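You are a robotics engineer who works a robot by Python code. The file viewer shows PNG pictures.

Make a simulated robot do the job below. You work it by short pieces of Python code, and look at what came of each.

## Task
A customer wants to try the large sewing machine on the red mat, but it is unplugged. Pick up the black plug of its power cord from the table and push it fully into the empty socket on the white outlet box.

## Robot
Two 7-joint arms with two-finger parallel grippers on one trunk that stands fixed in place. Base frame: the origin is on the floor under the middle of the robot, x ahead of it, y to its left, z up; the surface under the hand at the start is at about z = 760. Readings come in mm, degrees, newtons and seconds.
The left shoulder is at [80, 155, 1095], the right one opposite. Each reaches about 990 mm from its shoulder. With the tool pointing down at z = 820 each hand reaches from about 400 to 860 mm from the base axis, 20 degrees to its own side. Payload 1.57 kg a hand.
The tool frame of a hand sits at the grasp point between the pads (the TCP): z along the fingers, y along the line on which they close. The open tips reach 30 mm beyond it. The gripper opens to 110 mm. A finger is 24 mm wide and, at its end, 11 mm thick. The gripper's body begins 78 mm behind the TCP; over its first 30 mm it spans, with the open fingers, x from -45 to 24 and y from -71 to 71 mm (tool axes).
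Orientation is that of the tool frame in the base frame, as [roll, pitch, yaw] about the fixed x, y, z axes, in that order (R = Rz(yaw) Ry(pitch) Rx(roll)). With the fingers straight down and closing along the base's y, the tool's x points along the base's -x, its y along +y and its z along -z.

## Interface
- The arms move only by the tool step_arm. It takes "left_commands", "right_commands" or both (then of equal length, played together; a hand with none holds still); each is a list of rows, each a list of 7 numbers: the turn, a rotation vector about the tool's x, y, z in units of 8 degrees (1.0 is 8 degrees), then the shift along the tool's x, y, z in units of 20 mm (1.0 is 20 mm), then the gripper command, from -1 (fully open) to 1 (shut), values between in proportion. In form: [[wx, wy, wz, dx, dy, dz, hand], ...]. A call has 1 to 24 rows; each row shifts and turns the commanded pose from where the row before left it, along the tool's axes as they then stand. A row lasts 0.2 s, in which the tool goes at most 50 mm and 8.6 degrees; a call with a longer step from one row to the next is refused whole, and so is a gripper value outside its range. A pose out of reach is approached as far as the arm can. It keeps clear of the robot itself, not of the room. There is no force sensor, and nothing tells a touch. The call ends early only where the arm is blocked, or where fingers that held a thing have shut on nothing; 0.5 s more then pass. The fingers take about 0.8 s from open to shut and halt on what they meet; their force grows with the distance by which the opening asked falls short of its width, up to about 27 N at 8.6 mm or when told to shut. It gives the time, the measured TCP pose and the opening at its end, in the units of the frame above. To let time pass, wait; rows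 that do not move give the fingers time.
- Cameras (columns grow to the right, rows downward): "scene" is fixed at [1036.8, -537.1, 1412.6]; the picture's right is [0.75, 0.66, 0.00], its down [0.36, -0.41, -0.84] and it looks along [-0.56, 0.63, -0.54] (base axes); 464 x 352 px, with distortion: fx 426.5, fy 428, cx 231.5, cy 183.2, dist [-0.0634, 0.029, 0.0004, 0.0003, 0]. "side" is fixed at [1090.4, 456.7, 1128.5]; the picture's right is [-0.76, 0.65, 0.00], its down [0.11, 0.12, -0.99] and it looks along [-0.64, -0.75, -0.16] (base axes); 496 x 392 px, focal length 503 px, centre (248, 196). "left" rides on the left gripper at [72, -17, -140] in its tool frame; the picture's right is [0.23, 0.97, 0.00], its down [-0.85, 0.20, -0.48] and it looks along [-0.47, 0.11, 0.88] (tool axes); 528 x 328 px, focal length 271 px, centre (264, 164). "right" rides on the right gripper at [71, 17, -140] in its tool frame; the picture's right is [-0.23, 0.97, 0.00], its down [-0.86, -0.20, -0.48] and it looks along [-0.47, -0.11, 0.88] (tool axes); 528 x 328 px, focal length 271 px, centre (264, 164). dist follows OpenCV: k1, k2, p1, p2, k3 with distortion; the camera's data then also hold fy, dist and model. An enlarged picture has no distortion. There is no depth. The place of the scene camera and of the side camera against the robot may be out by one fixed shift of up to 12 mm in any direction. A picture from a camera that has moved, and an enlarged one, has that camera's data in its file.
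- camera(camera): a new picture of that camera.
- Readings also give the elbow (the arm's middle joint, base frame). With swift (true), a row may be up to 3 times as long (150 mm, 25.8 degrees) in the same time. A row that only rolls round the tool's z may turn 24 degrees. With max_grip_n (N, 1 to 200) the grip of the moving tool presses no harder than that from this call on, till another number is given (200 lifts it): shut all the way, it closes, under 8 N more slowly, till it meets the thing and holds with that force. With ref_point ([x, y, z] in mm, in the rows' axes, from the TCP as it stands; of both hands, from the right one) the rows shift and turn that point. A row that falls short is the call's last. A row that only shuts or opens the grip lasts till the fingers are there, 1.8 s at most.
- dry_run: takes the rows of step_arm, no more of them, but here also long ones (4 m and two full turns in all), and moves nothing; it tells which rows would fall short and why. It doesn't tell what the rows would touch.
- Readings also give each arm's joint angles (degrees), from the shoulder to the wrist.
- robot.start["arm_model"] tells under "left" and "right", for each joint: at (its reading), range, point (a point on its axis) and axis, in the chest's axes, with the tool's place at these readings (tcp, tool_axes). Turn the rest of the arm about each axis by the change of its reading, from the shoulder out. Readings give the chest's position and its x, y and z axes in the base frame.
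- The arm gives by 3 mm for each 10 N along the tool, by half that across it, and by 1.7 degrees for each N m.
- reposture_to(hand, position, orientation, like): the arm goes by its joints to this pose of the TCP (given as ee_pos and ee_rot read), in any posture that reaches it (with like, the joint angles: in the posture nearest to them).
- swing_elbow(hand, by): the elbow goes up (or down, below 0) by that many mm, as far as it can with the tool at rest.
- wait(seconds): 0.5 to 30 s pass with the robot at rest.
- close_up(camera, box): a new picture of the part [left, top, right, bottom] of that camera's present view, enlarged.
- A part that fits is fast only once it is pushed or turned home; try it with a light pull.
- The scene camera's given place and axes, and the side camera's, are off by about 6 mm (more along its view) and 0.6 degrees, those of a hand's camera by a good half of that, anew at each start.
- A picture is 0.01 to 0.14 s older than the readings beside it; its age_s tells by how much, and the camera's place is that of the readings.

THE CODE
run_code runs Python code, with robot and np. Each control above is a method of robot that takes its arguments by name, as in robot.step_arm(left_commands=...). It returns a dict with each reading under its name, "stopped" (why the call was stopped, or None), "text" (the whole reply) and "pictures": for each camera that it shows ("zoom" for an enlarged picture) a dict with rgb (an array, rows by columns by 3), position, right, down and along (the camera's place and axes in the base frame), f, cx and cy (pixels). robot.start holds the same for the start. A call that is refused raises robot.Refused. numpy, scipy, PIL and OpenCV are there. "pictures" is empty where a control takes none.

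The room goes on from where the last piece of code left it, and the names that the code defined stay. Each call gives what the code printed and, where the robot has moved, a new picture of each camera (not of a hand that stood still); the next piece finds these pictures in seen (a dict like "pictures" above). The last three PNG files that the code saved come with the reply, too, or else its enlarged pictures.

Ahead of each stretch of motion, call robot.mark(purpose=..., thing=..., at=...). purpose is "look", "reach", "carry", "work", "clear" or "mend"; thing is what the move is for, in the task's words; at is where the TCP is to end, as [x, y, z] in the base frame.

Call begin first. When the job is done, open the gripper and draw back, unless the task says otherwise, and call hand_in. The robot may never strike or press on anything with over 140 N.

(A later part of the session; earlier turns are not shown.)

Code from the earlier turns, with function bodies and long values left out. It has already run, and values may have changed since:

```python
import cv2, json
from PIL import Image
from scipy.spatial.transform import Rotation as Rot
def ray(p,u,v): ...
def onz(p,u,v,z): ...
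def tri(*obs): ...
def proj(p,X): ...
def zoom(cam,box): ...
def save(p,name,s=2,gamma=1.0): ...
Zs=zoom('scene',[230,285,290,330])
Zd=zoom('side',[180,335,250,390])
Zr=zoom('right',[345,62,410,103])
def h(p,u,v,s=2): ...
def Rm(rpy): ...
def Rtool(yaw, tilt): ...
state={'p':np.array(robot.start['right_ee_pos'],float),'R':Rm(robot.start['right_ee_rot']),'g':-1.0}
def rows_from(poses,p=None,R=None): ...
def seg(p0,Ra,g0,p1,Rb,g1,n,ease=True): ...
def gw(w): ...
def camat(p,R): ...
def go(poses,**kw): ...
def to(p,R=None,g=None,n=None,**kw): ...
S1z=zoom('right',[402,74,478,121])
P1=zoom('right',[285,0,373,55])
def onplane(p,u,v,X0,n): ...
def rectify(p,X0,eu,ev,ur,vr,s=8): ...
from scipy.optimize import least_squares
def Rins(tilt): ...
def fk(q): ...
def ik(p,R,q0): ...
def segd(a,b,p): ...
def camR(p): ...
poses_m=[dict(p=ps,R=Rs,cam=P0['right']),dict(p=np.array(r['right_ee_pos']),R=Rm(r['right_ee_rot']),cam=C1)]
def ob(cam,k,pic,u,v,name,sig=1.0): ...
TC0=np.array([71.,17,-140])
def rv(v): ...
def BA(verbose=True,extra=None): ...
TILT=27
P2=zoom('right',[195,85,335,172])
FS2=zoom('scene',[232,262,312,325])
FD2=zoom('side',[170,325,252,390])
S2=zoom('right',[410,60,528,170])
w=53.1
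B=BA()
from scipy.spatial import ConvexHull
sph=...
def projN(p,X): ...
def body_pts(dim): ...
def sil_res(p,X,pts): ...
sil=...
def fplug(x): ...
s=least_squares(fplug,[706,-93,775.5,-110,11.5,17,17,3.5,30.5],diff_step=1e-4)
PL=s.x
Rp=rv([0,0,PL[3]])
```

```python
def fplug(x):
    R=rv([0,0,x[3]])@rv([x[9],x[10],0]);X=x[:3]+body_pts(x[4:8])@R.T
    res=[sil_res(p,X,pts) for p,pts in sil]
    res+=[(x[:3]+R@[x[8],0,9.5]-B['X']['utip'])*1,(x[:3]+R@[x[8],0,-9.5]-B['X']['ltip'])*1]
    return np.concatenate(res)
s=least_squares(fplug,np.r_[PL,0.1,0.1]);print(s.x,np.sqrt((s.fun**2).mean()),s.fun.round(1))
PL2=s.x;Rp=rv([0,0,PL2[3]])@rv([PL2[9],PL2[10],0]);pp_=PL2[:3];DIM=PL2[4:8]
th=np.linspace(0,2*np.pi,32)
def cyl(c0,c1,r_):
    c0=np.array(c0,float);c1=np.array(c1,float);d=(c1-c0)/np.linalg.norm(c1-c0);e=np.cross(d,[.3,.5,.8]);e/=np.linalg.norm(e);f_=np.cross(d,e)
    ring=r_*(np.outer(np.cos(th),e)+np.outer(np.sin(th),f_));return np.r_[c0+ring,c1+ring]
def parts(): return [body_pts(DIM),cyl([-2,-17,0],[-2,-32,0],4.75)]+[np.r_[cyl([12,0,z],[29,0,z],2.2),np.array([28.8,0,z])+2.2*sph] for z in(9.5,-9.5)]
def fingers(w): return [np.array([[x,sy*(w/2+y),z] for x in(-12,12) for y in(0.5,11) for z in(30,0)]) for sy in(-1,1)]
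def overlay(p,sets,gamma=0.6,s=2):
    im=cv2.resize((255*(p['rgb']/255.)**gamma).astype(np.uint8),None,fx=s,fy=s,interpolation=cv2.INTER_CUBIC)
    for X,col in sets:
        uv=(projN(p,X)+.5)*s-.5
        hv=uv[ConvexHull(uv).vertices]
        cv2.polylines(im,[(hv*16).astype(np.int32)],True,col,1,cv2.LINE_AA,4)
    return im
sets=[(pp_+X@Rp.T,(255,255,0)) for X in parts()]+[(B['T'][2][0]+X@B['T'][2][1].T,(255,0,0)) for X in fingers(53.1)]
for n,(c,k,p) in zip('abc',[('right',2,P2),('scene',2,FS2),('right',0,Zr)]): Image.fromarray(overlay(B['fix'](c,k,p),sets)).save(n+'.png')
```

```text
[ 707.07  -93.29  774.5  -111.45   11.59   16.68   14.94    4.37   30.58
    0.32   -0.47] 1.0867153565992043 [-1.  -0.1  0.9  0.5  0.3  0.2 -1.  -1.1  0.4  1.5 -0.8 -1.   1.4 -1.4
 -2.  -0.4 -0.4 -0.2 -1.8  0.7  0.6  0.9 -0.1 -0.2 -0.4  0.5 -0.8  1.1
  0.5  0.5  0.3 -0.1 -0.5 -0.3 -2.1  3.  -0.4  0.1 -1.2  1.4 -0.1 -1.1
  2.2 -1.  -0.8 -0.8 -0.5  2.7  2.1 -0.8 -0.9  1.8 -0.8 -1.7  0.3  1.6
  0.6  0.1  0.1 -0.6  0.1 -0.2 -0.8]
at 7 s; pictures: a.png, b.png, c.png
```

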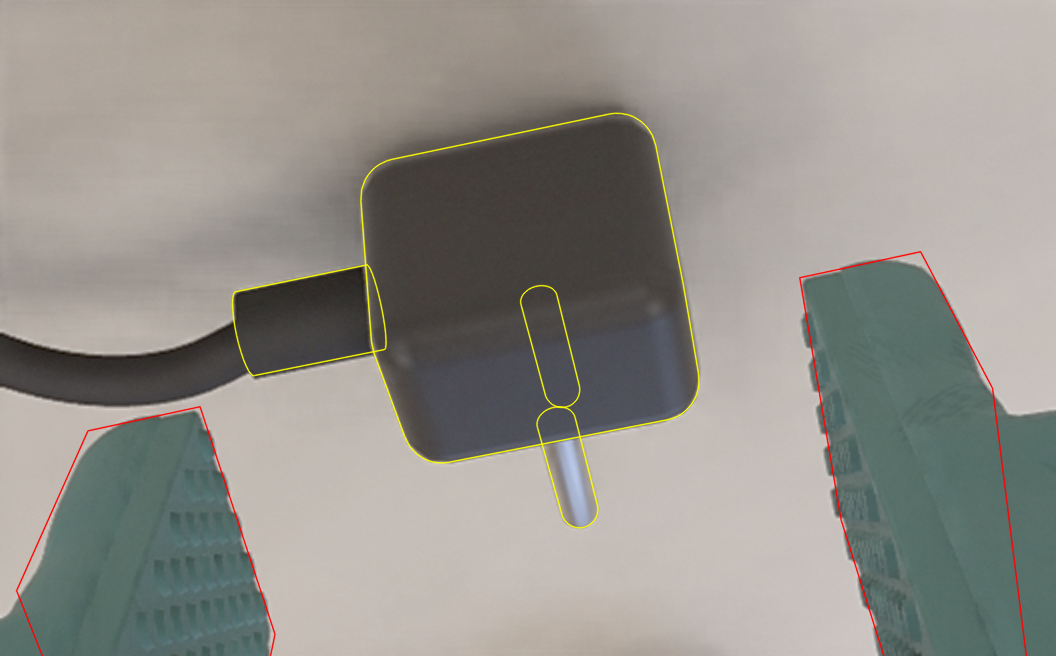

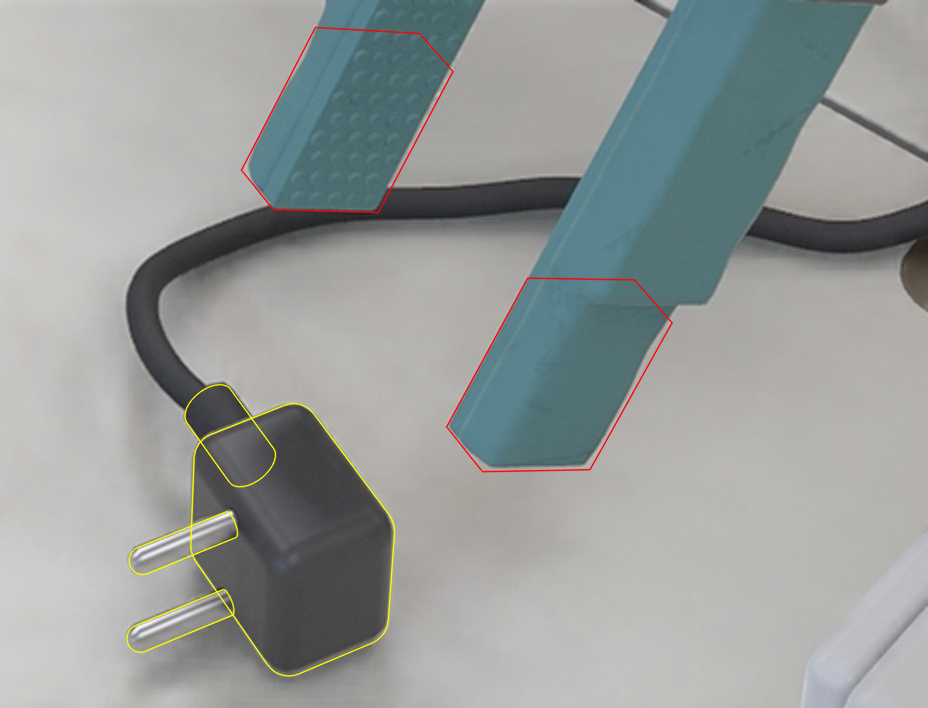

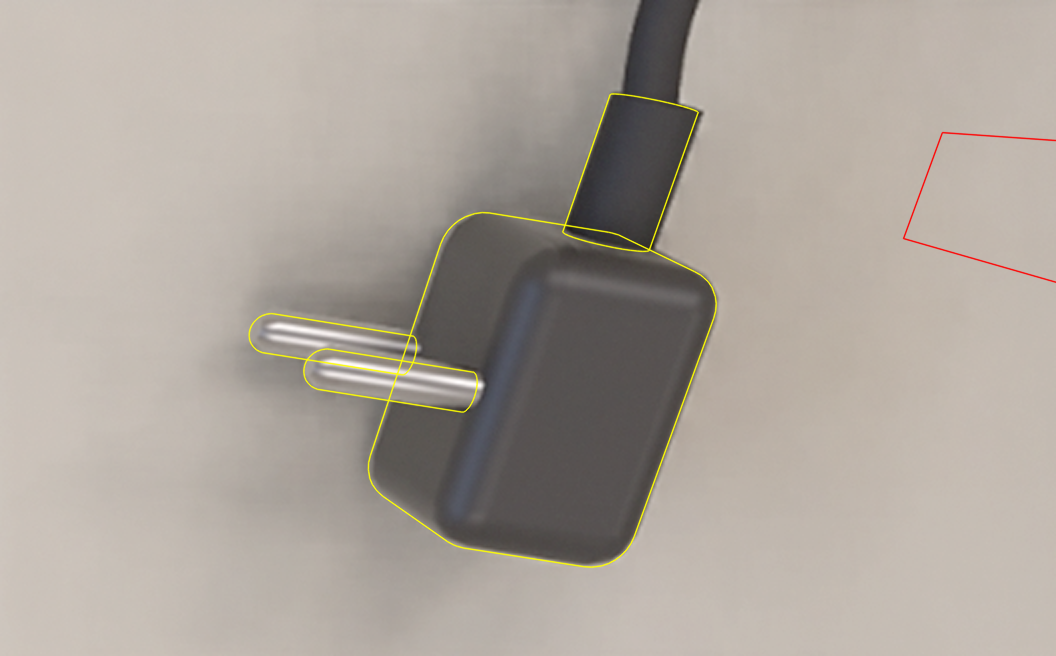

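```python
off=state['p']-B['T'][2][0]
Rg=Rtool(-111.4,TILT)
Rp0=rv([0,0,-111.45])
bootc=pp_+Rp0@[-2.2,0,0.2]
tipc=bootc-5.1*Rg[:,2]-1.5*Rg[:,0]
pg=tipc-30*Rg[:,2];print(pg)
robot.mark(purpose='reach',thing='black plug of the power cord',at=[float(v) for v in pg.round()])
r=to(pg+off,Rg,gw(44),n=4)
C3=robot.camera(camera='right')['pictures']['right']
poses_m.append(dict(p=np.array(r['right_ee_pos']),R=Rm(r['right_ee_rot']),cam=C3))
w3=r['right_width']
P3=zoom('right',[195,95,335,200]); FS3=zoom('scene',[232,270,302,325]); FD3=zoom('side',[175,330,250,390])
save(P3,'a.png',2,0.55);save(FS3,'b.png',2,0.7); save(FD3,'c.png',2,0.7)
```

```text
[713.2  -77.65 806.66]
stopped None t 8.1 cmd [714.72 -79.34 805.11] meas [714.4 -78.1 807.9] rot err [0.   0.29 0.06] w 43.8 q [-17.8, 73.5, -9.0, 52.8, -22.5, 74.4, 136.1]
at 8 s; pictures: scene, right, side, a.png, b.png, c.png
```

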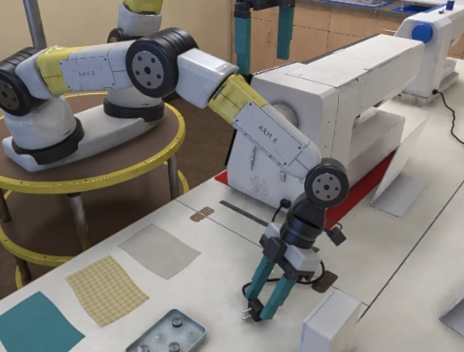

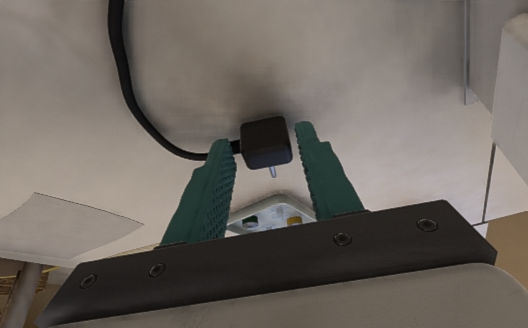

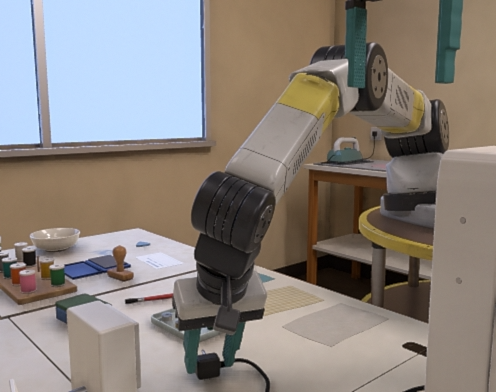

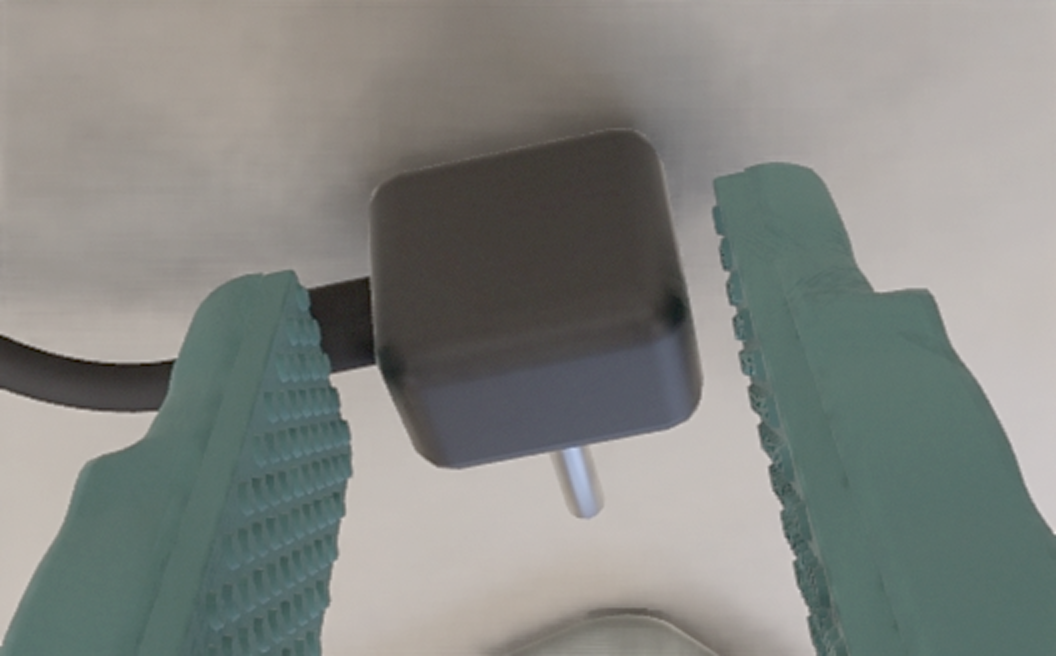

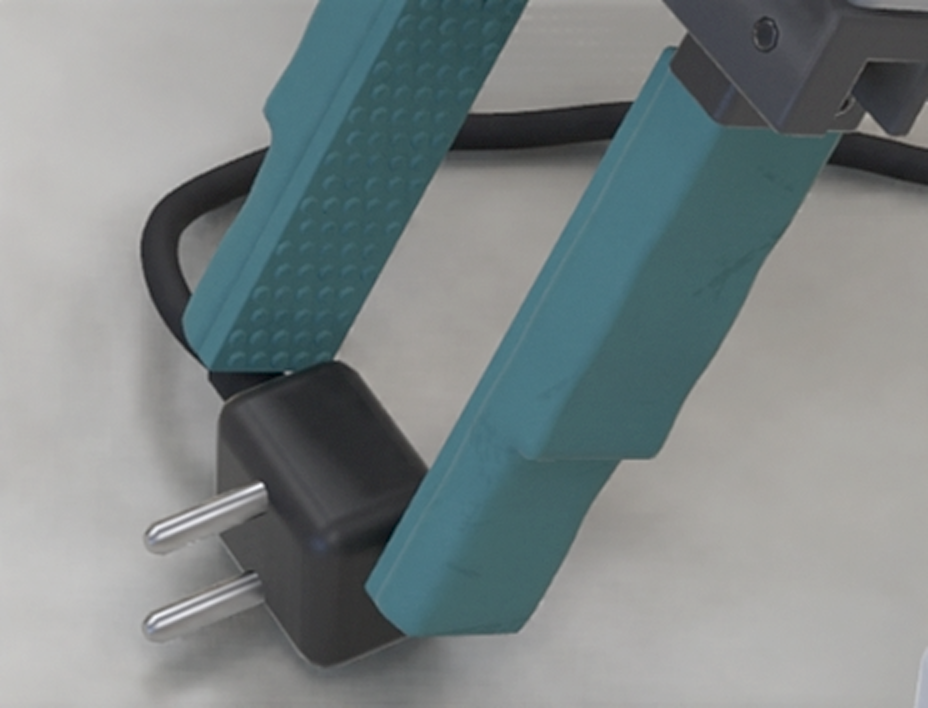

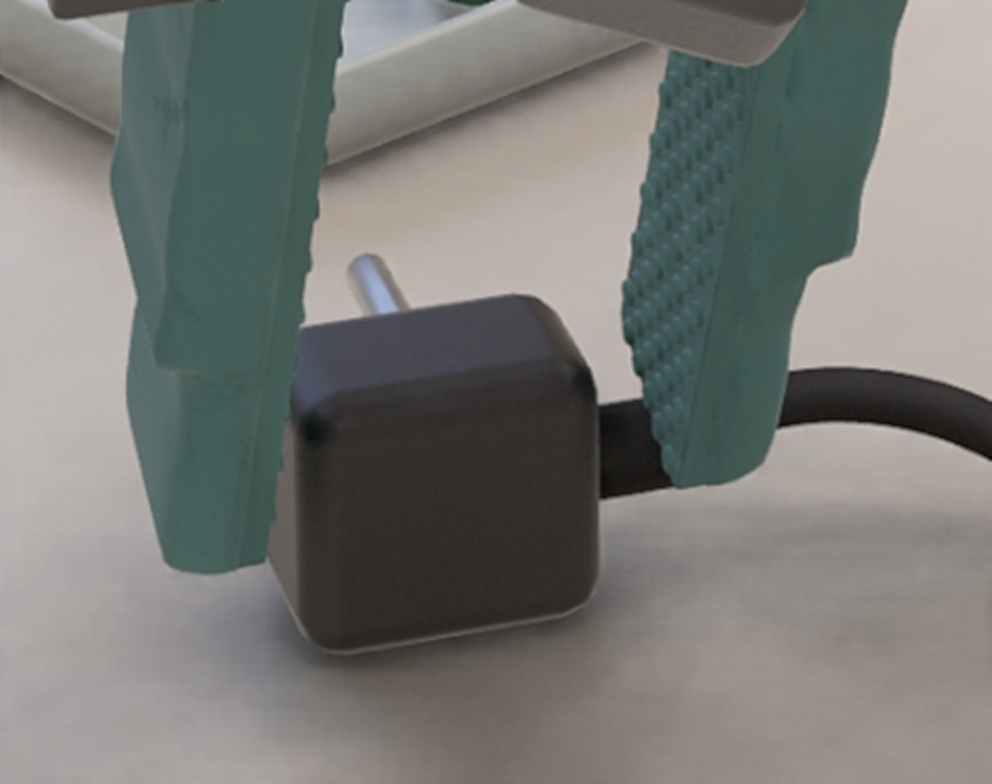

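```python
w=w3
ob('right',3,P3,713,179,(1,1,w));ob('right',3,P3,294,269,(1,-1,w))
ob('scene',3,FS3,213,371,(-1,-1,w));ob('scene',3,FS3,365,586,(-1,1,w))
ob('side',3,FD3,266,564,(1,1,w));ob('side',3,FD3,678,488,(1,-1,w))
ob('right',3,P3,586,511,'utip')
B=BA(False)
def rel(k):
    p,R=B['T'][k];print('tcp',p,'off',state['p']-p,'plug in tool',R.T@(pp_-p),'boot',R.T@(bootc-p),Rot.from_matrix(R@state['R'].T).as_rotvec(degrees=True))
rel(3)
sets=[(pp_+X@Rp.T,(255,255,0)) for X in parts()]+[(B['T'][3][0]+X@B['T'][3][1].T,(255,0,0)) for X in fingers(w3)]
Image.fromarray(overlay(B['fix']('right',3,P3),sets)).save('a.png')
```

```text
tcp [712.62 -77.57 807.04] off [ 2.1  -1.77 -1.93] plug in tool [ 0.01  0.69 36.55] boot [ 1.87  0.69 35.37] [-0.04  0.29  0.08]
at 8 s; pictures: a.png
```

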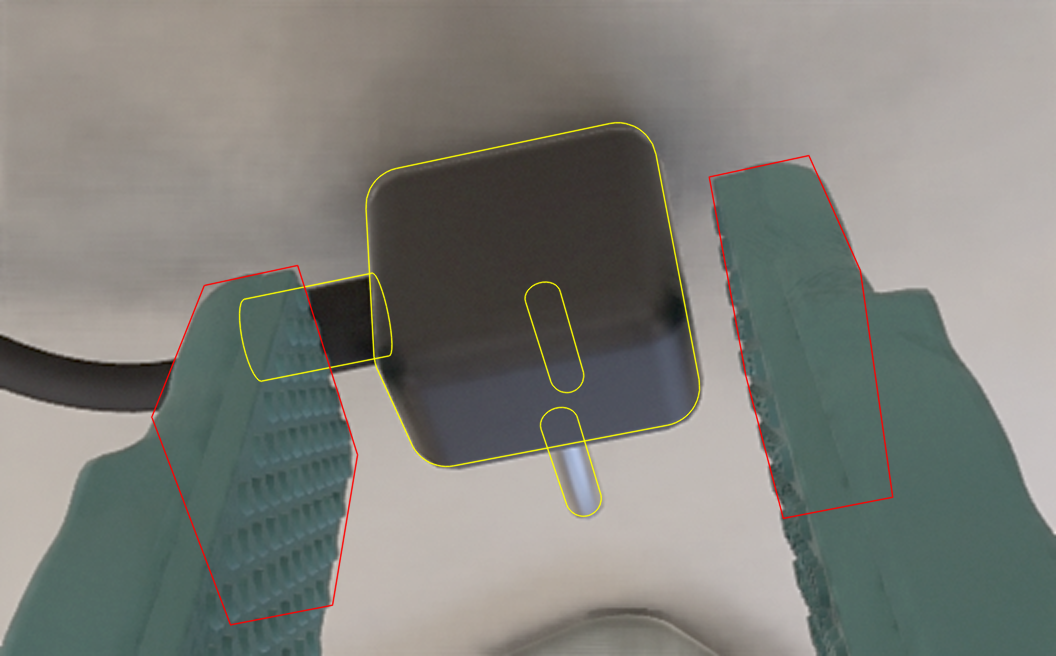

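```python
r=go([(state['p'],state['R'],1.0)])
P4=zoom('right',[195,95,335,200]); FS4=zoom('scene',[232,270,302,325]); FD4=zoom('side',[175,330,250,390])
save(P4,'a.png',2,0.55);save(FD4,'c.png',2,0.7)
SOCK=np.array([829.1,-100.35,844.4])
Ri=Rins(TILT)
PT=np.array([0,0,36.5])
def carry_path(pend,n=22):
    c0=state['p']+state['R']@PT
    ctrl=np.array([c0,c0+[0,0,95],pend+[-55,0,20],pend])
    rvv=Rot.from_matrix(state['R'].T@Ri).as_rotvec();out=[]
    for i in range(1,n+1):
        t=i/n;u=0.5*t+0.5*(3*t*t-2*t**3)
        c=(1-u)**3*ctrl[0]+3*u*(1-u)**2*ctrl[1]+3*u*u*(1-u)*ctrl[2]+u**3*ctrl[3]
        wts=np.minimum(1,np.minimum(np.maximum(0,np.arange(n)-0.7)/3,(n-np.arange(n))/3.));s=wts[:i].sum()/wts.sum()
        R=state['R']@Rot.from_rotvec(rvv*s).as_matrix();out.append((c-R@PT,R,1.0))
    return out
path=carry_path(SOCK-[31+24,0,0]+off,24)
rows=np.array(rows_from(path));print(np.linalg.norm(rows[:,:3],axis=1).max()*8)
print(robot.dry_run(right_commands=rows.tolist())['text'])
hand=np.array([[x,y,z] for x in(-45,24) for y in(-60,60) for z in(-78,-140)]+[[95,y,z] for y in(-10,45) for z in(-125,-175)])
qq=np.array(r['right_joint angles'])
for p,R,_ in path:
    Hh=p+hand@R.T;qq=ik(p,R,qq)
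    print((p+R@PT).round(0),'body max x',Hh[Hh[:,0].argmax()].round(0),'min z',Hh[:,2].min().round(0),'wrist',(p-243*R[:,2]).round(0),qq.round(0))
```

```text
stopped None t 9.2 cmd [714.72 -79.34 805.11] meas [714.6 -77.7 808. ] rot err [-0.06  0.12 -0.05] w 32.8 q [-17.8, 73.5, -9.0, 52.8, -22.5, 74.3, 136.2]
6.55342279381225
every row is in reach
[709. -95. 779.] body max x [817.  57. 924.] min z 870.0 wrist [ 755.   23. 1028.] [-17.  74.  -9.  51. -23.  75. 136.]
[709. -95. 786.] body max x [814.  57. 933.] min z 878.0 wrist [ 752.   22. 1036.] [-18.  73.  -9.  53. -23.  74. 135.]
[709. -95. 794.] body max x [805.  57. 948.] min z 887.0 wrist [ 741.   18. 1048.] [-18.  69.  -9.  58. -23.  70. 135.]
[709. -95. 803.] body max x [788.  56. 967.] min z 896.0 wrist [ 721.    9. 1062.] [-18.  64.  -9.  66. -25.  62. 135.]
[710. -95. 811.] body max x [768.  35. 940.] min z 904.0 wrist [ 695.   -4. 1075.] [-18.  59.  -8.  75. -27.  53. 135.]
[710. -96. 819.] body max x [757. -50. 933.] min z 911.0 wrist [ 670.  -19. 1085.] [-18.  54.  -8.  83. -29.  44. 134.]
[711. -96. 826.] body max x [746. -54. 946.] min z 915.0 wrist [ 647.  -37. 1092.] [-17.  51.  -8.  90. -31.  35. 133.]
[713. -96. 833.] body max x [736. -58. 957.] min z 918.0 wrist [ 625.  -56. 1095.] [-16.  47.  -9.  96. -34.  26. 132.]
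[714. -97. 839.] body max x [725. -63. 966.] min z 919.0 wrist [ 606.  -76. 1096.] [-15.  45.  -9. 101. -36.  17. 131.]
[716. -97. 844.] body max x [ 720. -139.  974.] min z 918.0 wrist [ 589.  -98. 1093.] [-14.  43. -10. 105. -38.   8. 129.]
[719. -98. 848.] body max x [ 716. -146.  976.] min z 913.0 wrist [ 574. -121. 1086.] [-12.  42. -11. 109. -40.  -1. 127.]
[722. -98. 851.] body max x [ 713. -153.  976.] min z 905.0 wrist [ 563. -144. 1076.] [ -9.  42. -10. 111. -43. -10. 124.]
[725. -99. 853.] body max x [ 712. -160.  975.] min z 896.0 wrist [ 554. -167. 1064.] [ -6.  42. -10. 113. -46. -18. 122.]
[ 729. -100.  854.] body max x [ 712. -168.  971.] min z 886.0 wrist [ 549. -191. 1048.] [ -2.  43.  -9. 113. -50. -26. 120.]
[ 733. -100.  855.] body max x [ 713. -176.  967.] min z 875.0 wrist [ 547. -214. 1030.] [  2.  45.  -8. 113. -54. -34. 119.]
[ 737. -100.  854.] body max x [ 715. -183.  961.] min z 863.0 wrist [ 549. -236. 1010.] [  5.  47.  -7. 111. -59. -41. 117.]
[ 742. -101.  854.] body max x [ 719. -190.  955.] min z 851.0 wrist [ 554. -257.  988.] [  9.  50.  -7. 109. -64. -48. 116.]
[ 747. -101.  852.] body max x [ 723. -197.  947.] min z 838.0 wrist [ 562. -277.  965.] [ 12.  54.  -6. 105. -68. -54. 116.]
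[ 752. -102.  851.] body max x [ 729. -204.  939.] min z 826.0 wrist [ 573. -296.  941.] [ 14.  58.  -6. 100. -73. -60. 116.]
[ 758. -102.  849.] body max x [ 736. -210.  930.] min z 814.0 wrist [ 587. -313.  917.] [ 16.  62.  -5.  95. -77. -66. 116.]
[ 763. -102.  848.] body max x [ 743. -215.  922.] min z 803.0 wrist [ 604. -328.  892.] [ 18.  66.  -4.  88. -81. -72. 116.]
[ 767. -102.  846.] body max x [ 751. -220.  913.] min z 793.0 wrist [ 624. -341.  868.] [ 19.  71.  -4.  80. -85. -77. 117.]
[ 772. -102.  844.] body max x [ 758. -223.  907.] min z 787.0 wrist [ 639. -348.  851.] [ 20.  75.  -4.  74. -87. -81. 119.]
[ 776. -102.  843.] body max x [ 764. -224.  783.] min z 783.0 wrist [ 649. -351.  843.] [ 20.  77.  -3.  70. -88. -83. 120.]
at 9 s; pictures: scene, right, side, a.png, c.png
```

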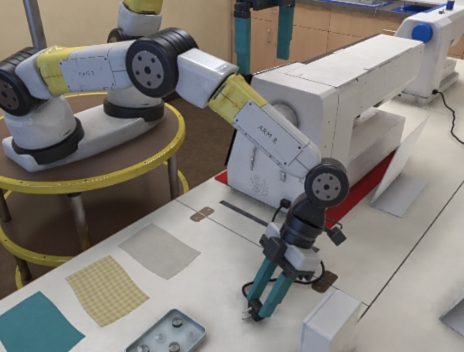

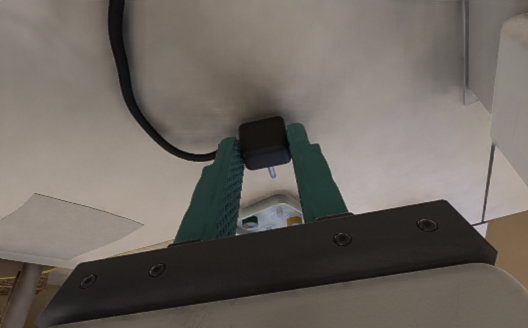

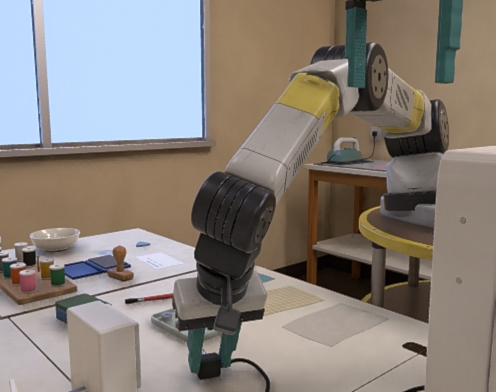

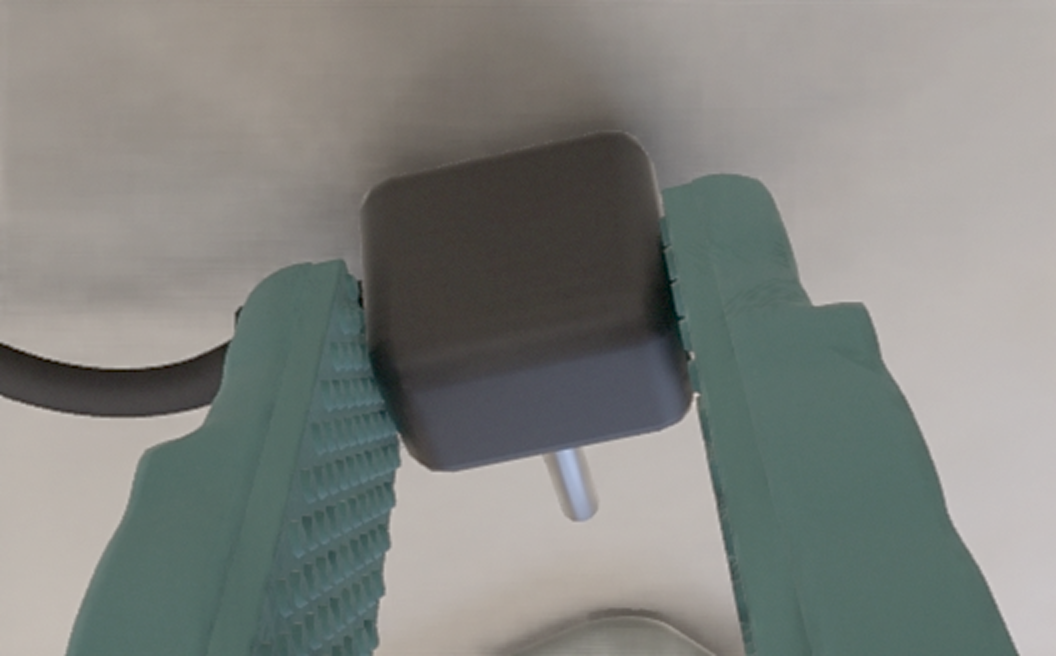

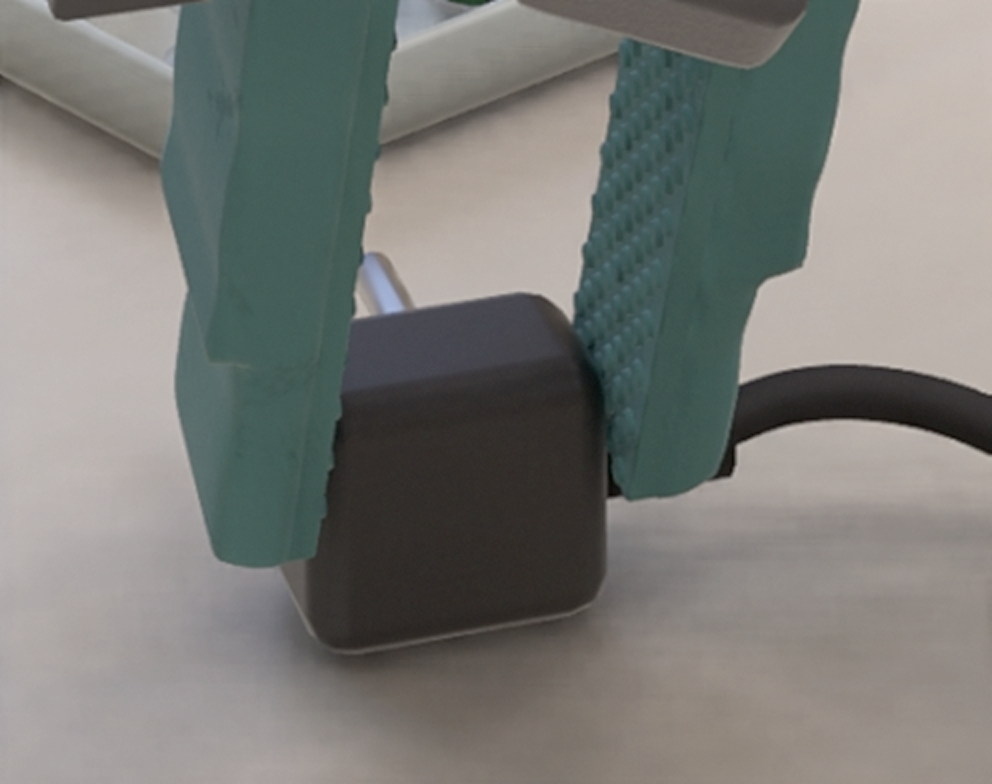

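```python
test=path[1::2]+[(path[-1][0]+[25,0,0],Ri,1.0),(path[-1][0]+[55,0,0],Ri,1.0)]
t=robot.dry_run(right_commands=rows_from(test))['text'];print(t)
if 'every row' in t:
    robot.mark(purpose='carry',thing='black plug of the power cord',at=[float(v) for v in (path[-1][0]-off).round()])
    r=go(path);print(r['right_elbow'])
    C5=robot.camera(camera='right')['pictures']['right']
    poses_m.append(dict(p=np.array(r['right_ee_pos']),R=Rm(r['right_ee_rot']),cam=C5))
```

```text
every row is in reach
stopped None t 14.6 cmd [ 759.06 -134.56  842.85] meas [ 757.1 -133.1  843.8] rot err [-0.13 -0.04 -0.1 ] w 32.8 q [20.3, 75.8, -3.4, 71.7, -87.5, -82.5, 118.5]
[441.0, -299.6, 1132.1]
at 15 s; pictures: scene, right, side
```

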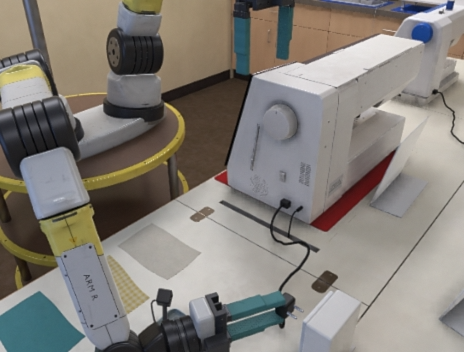

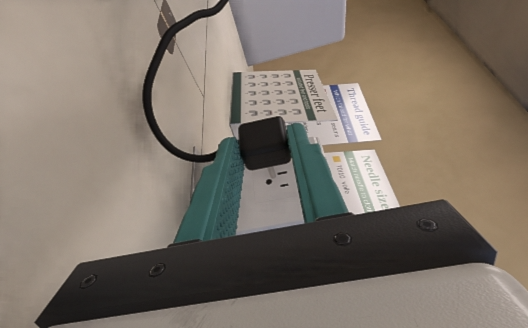

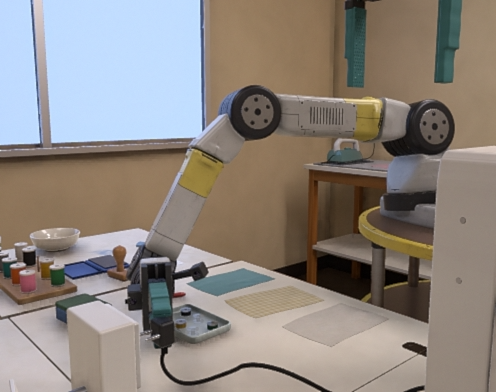

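```python
P5=zoom('right',[195,95,335,200]); FS5=zoom('scene',[262,278,342,340]); FD5=zoom('side',[115,300,190,360])
save(P5,'a.png',2,0.55);save(FS5,'b.png',2,0.7); save(FD5,'c.png',2,0.7)
```

```text
at 15 s; pictures: a.png, b.png, c.png
```

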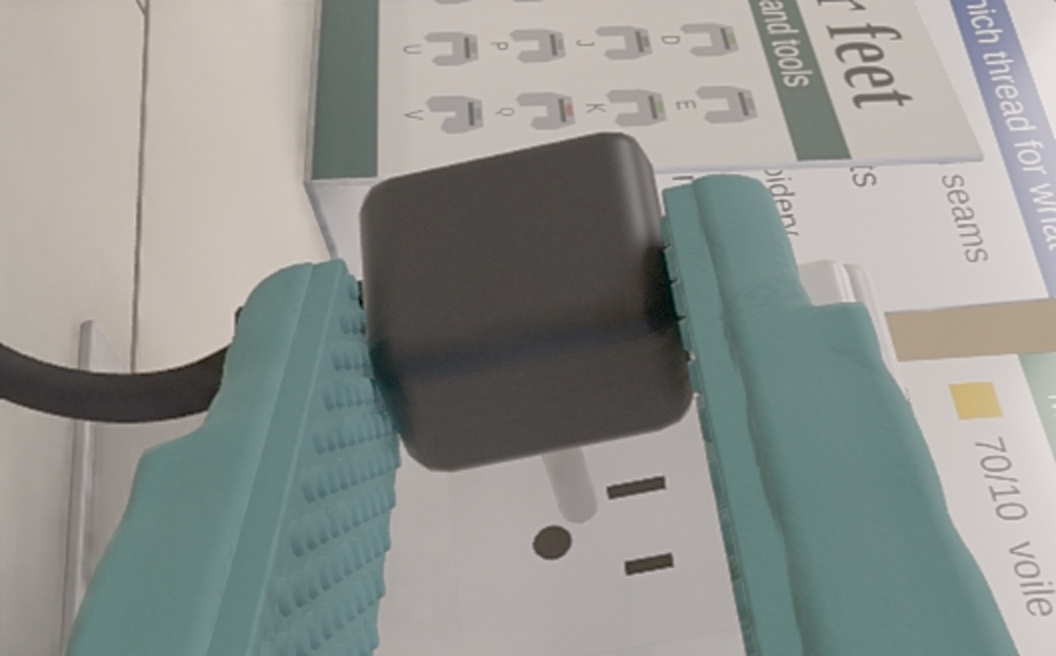

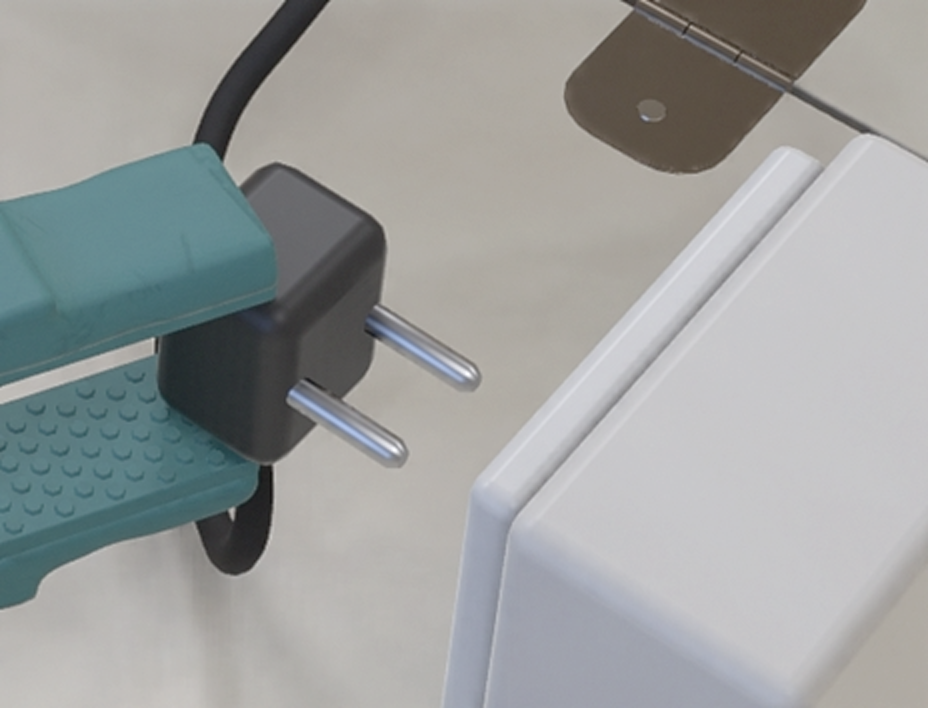

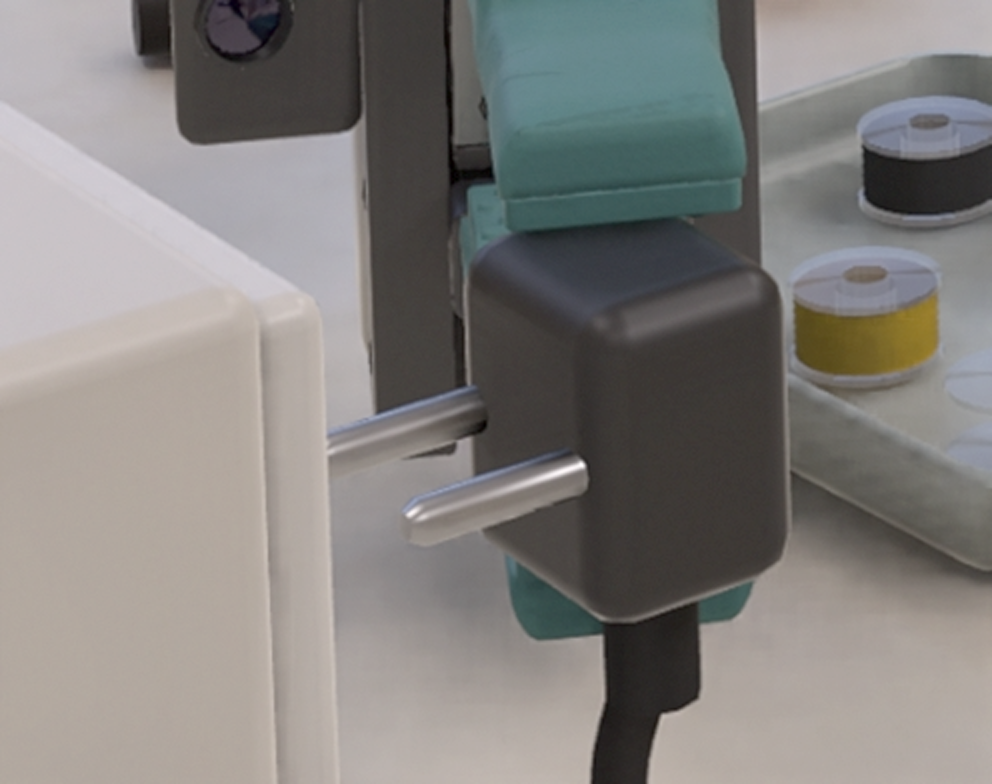

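```python
w=32.8;k=4
ob('right',k,P5,662,190,(1,1,w));ob('right',k,P5,344,259,(1,-1,w))
ob('side',k,FD5,507,232,(-1,1,w));ob('side',k,FD5,740,210,(1,1,w));ob('scene',k,FS5,277,298,(-1,1,w))
ob('right',k,P5,552,542,'gnd',.7);ob('right',k,P5,636.5,487.5,'slotL',.7);ob('right',k,P5,649,564,'slotR',.7)
ob('right',k,P5,579,514,'ut5');ob('scene',k,FS5,402,456,'ut5')
ob('scene',k,FS5,474,378,'lt5');ob('side',k,FD5,409,526,'lt5')
B=BA()
print(B['T'][4][0],state['p']-B['T'][4][0])
sil5=[(B['fix']('right',4,P5),[(420,171),(560,140),(656,180),(620,440),(480,466),(362,230),(640,141),(685,415),(420,463),(368,190),(609,132),(445,471)]),
 (B['fix']('scene',4,FS5),[(330,189),(275,163),(250,178),(386,250),(380,290),(373,360),(350,395),(300,447),(265,464),(210,433),(163,395),(159,360),(378,218)]),
 (B['fix']('side',4,FD5),[(730,248),(775,280),(785,400),(790,520),(780,563),(700,601),(625,621),(540,574),(470,340),(469,275),(495,243)])]
def fitplug(sil,pts,p0,R0_):
    def f(x):
        R=rv(x[3:6])@R0_;X=x[:3]+body_pts(DIM-[x[6],x[6],x[6],0])@R.T
        res=[sil_res(p,X,q) for p,q in sil]
        for p,L,uv in pts: res.append(projN(p,(x[:3]+R@np.array(L,float))[None])[0]-((np.array(uv)+.5)/2-.5))
        res.append([x[6]/0.2])
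        return np.concatenate(res)
    s=least_squares(f,np.r_[p0,0.01,0.01,0.01,0.01]);print('plug',s.x,np.sqrt((s.fun**2).mean()))
    return s.x[:3],rv(s.x[3:6])@R0_
RPI=rv([90,0,0])
pts5=[(sil5[0][0],[30.5,0,9.5],(579,514)),(sil5[1][0],[30.5,0,9.5],(402,456)),(sil5[1][0],[30.5,0,-9.5],(474,378)),(sil5[2][0],[30.5,0,-9.5],(409,526))]
p5,R5=fitplug(sil5,pts5,[774,-100,844],RPI)
print('tips',p5+R5@[30.5,0,9.5],p5+R5@[30.5,0,-9.5])
c=B['fix']('right',1,S1z)
print([onplane(*h(c,*uv),B['X']['gnd'],[1,0,0]) for uv in [(525,8),(879,234),(452,660),(171,402)]])
```

```text
{'scene': array([-3.88,  1.14, -6.69,  0.4 ,  0.37, -0.13]), 'side': array([ 9.08, -5.82, -2.01, -0.32, -0.02, -0.31]), 'left': array([-0.83, -0.49,  1.09, -0.05, -0.1 , -0.25]), 'right': array([ 5.72, -0.51,  2.08, -0.1 , -0.16, -0.25])} 
 [[-1.69  0.4   0.05  0.07  0.    0.11]
 [-1.42 -0.33 -0.63 -0.04 -0.08  0.06]
 [-0.79  0.16 -0.29 -0.06  0.04 -0.03]
 [-1.86  0.59 -0.96 -0.04  0.01  0.01]
 [-0.79 -1.03  0.16 -0.03 -0.04  0.02]] [-0.25  0.35 -0.18] [ 0.33 -0.38  0.07  0.08  0.04  0.07]
b++ [880.87 -54.17 890.19]
b+- [ 880.71 -145.71  889.83]
b-+ [840.11 -54.52 889.68]
b-- [ 840.24 -145.64  890.07]
bc [ 836.71 -165.72  762.67]
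boot [677.83 -79.95 774.71]
gnd [ 828.99 -100.42  836.83]
lt5 [803.49 -92.89 843.68]
ltip [ 695.86 -121.85  766.1 ]
p+ [831.15 -59.31 885.34]
p- [ 830.92 -140.25  885.36]
scr+ [844.86 -44.01 766.35]
scr- [ 846.96 -157.34  764.14]
slotL [829.01 -94.09 849.69]
slotR [ 829.02 -106.76  849.71]
topc [706.25 -93.27 789.13]
ut5 [ 803.4 -112.2  843.7]
utip [ 695.81 -121.97  784.92]
rms 0.4805212646577656 []
[ 756.31 -134.13  843.96] [ 2.75 -0.43 -1.11]
plug [ 773.24 -102.14  843.72    0.79   -0.12   -0.53    0.07] 0.8858100705034417
tips [ 803.65 -111.92  843.65] [803.82 -92.92 843.91]
[array([828.99, -82.14, 822.43]), array([828.99, -81.95, 866.38]), array([ 828.99, -118.88,  866.48]), array([ 828.99, -118.93,  822.97])]
at 15 s; pictures: none, as the robot has not moved
```

```python
PT5=B['T'][4][1].T@(p5-B['T'][4][0]);print(PT5)
off=state['p']-B['T'][4][0]
Rc=rv([-0.7,0.1,0.5])@state['R']
def cmd_for(plugc,R=None):
    R=Rc if R is None else R
    return np.array(plugc,float)-R@PT5+off
Y,Z=-100.4,845.2
robot.mark(purpose='work',thing='black plug into the empty socket',at=[float(v) for v in (cmd_for([817.5,Y,Z])-off).round()])
poses=seg(state['p'],state['R'],1,cmd_for([793,Y,Z]),Rc,1,3,ease=False)+[(cmd_for([x,Y,Z]),Rc,1) for x in(797,799.5,801.2)]
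r=go(poses)
def snap():
    global Pn,FSn,FDn
    C=robot.camera(camera='right')['pictures']['right']
    poses_m.append(dict(p=np.array(r['right_ee_pos']),R=Rm(r['right_ee_rot']),cam=C))
    Pn=zoom('right',[195,95,335,200]); FSn=zoom('scene',[262,278,342,340]); FDn=zoom('side',[115,300,190,360])
    save(Pn,'a.png',2,0.55);save(FSn,'b.png',2,0.7); save(FDn,'c.png',2,0.7)
    print('cmd-meas',state['p']-poses_m[-1]['p'],'cmd - tcp by cam',state['p']-(C['position']-poses_m[-1]['R']@TC0))
    return Pn,FSn,FDn
V6=snap()
```

```text
[-0.51 -0.17 36.19]
stopped None t 16.2 cmd [ 787.35 -132.98  844.69] meas [ 785.3 -131.4  845.9] rot err [ 0.07  0.22 -0.  ] w 32.8 q [19.3, 78.5, -3.6, 63.4, -88.0, -81.6, 124.3]
cmd-meas [ 2.05 -1.58 -1.21] cmd - tcp by cam [ 4.23 -0.8  -0.3 ]
at 16 s; pictures: scene, right, side, a.png, b.png, c.png
```

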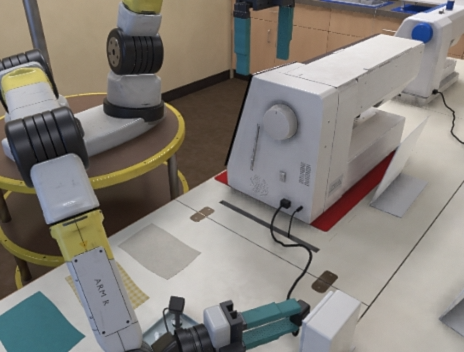

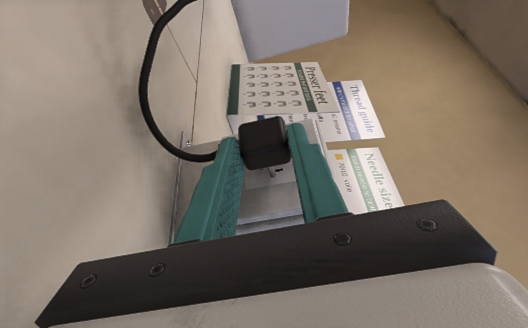

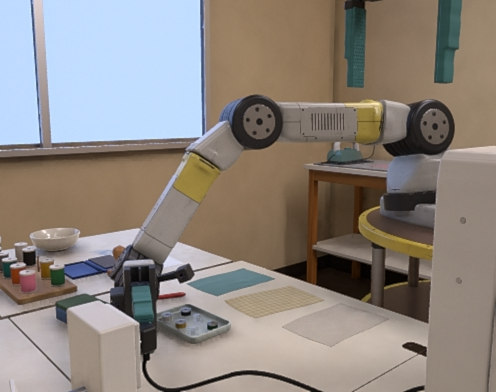

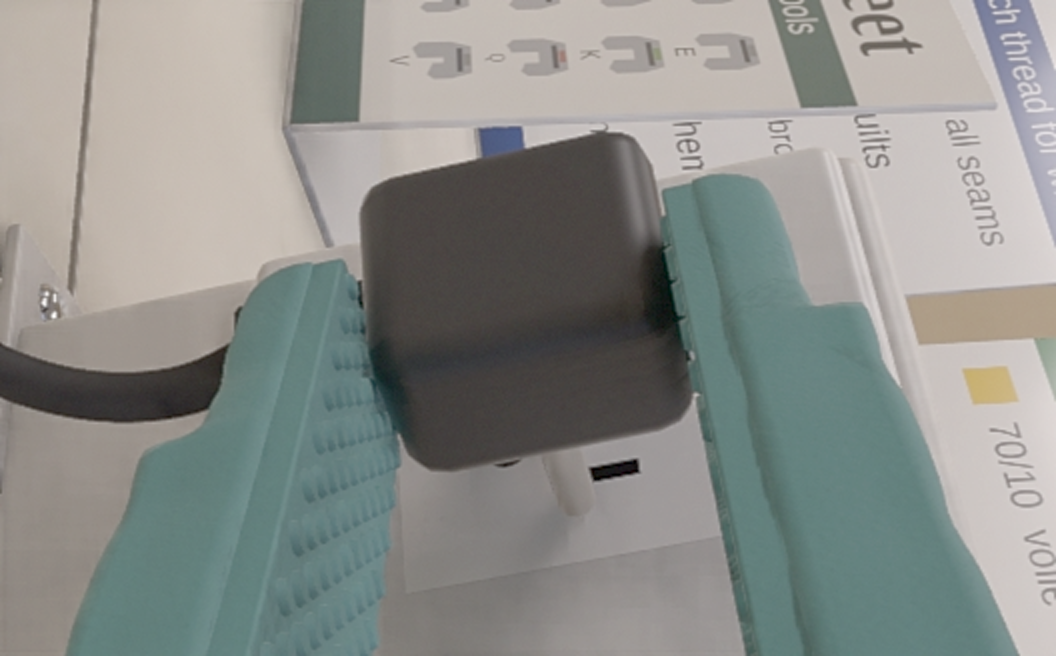

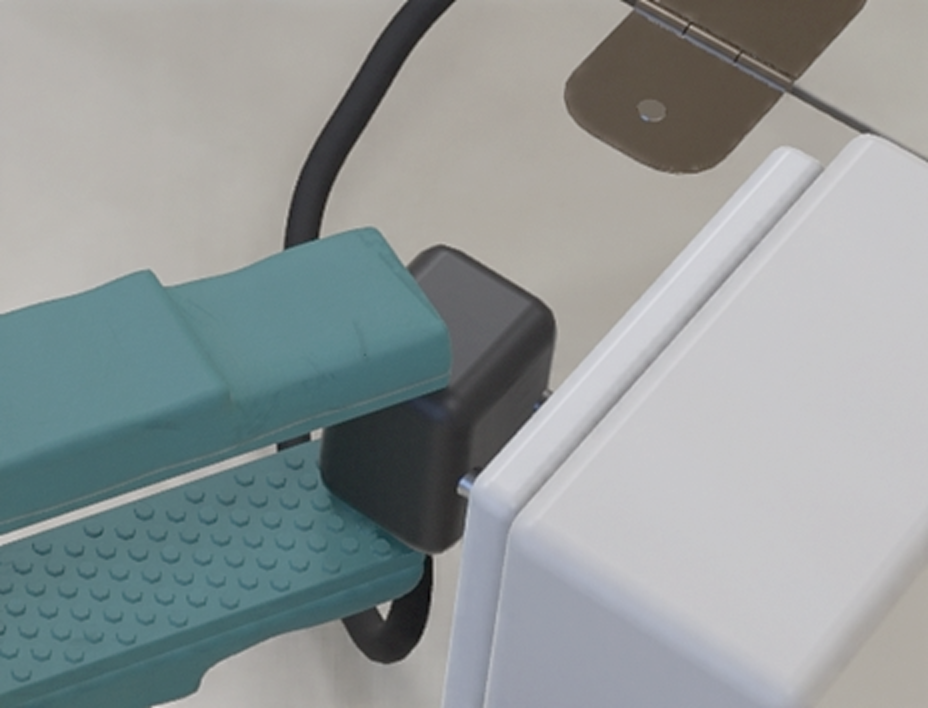

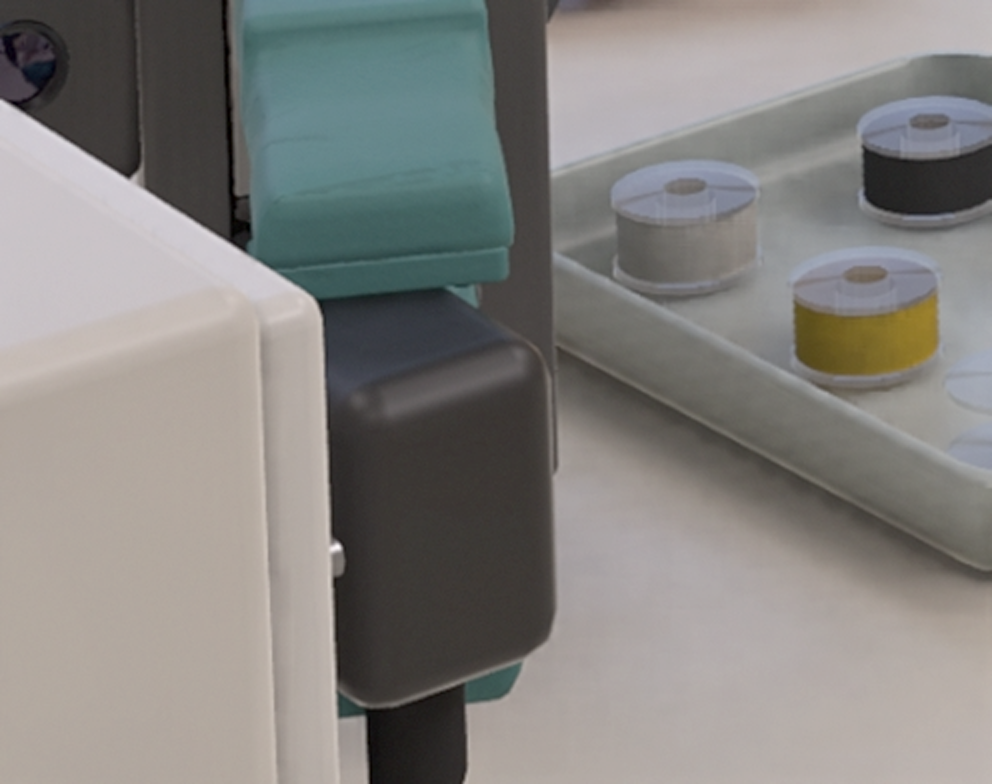

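```python
k=5
ob('right',k,Pn,615,469.5,'slotR',.7);ob('side',k,FDn,508,279,(1,1,w));ob('scene',k,FSn,451,385,(-1,1,w));ob('right',k,Pn,50,302,'scr+',2)
B=BA(False);p,R=B['T'][5];print(p+R@PT5,state['p']-p,Rot.from_matrix(R@B['T'][4][1].T@R5@RPI.T).as_rotvec(degrees=True),B['X']['gnd'])
z=zoom('right',[245,150,305,190]);save(z,'a.png',2,0.8)
```

```text
[ 801.32 -100.19  844.77] [ 2.64 -0.64 -0.71] [0.28 0.26 0.  ] [ 828.66 -100.39  836.97]
at 16 s; pictures: a.png
```

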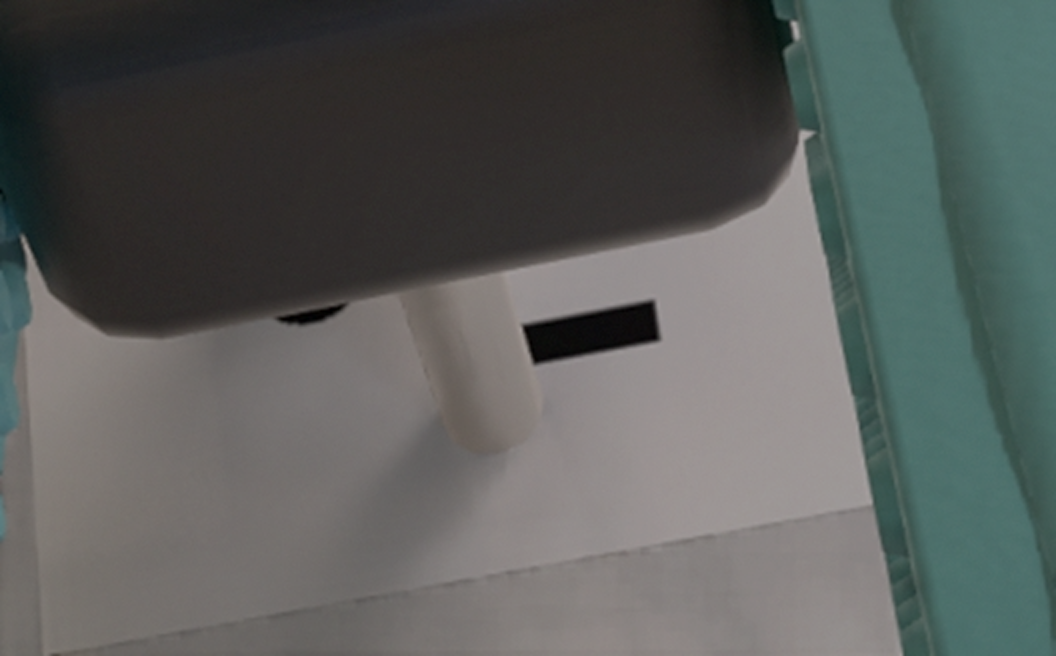

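```python
r=go([(cmd_for([x,Y,Z]),Rc,1) for x in(803,805,807,809,810)])
V7=snap()
```

```text
stopped None t 17.5 cmd [ 796.15 -132.98  844.69] meas [ 790.9 -132.5  845.3] rot err [0.16 0.17 0.4 ] w 32.8 q [19.2, 79.8, -3.7, 60.4, -88.3, -81.8, 126.2]
cmd-meas [ 5.25 -0.48 -0.61] cmd - tcp by cam [ 6.48 -0.9  -0.65]
at 18 s; pictures: scene, right, side, a.png, b.png, c.png
```

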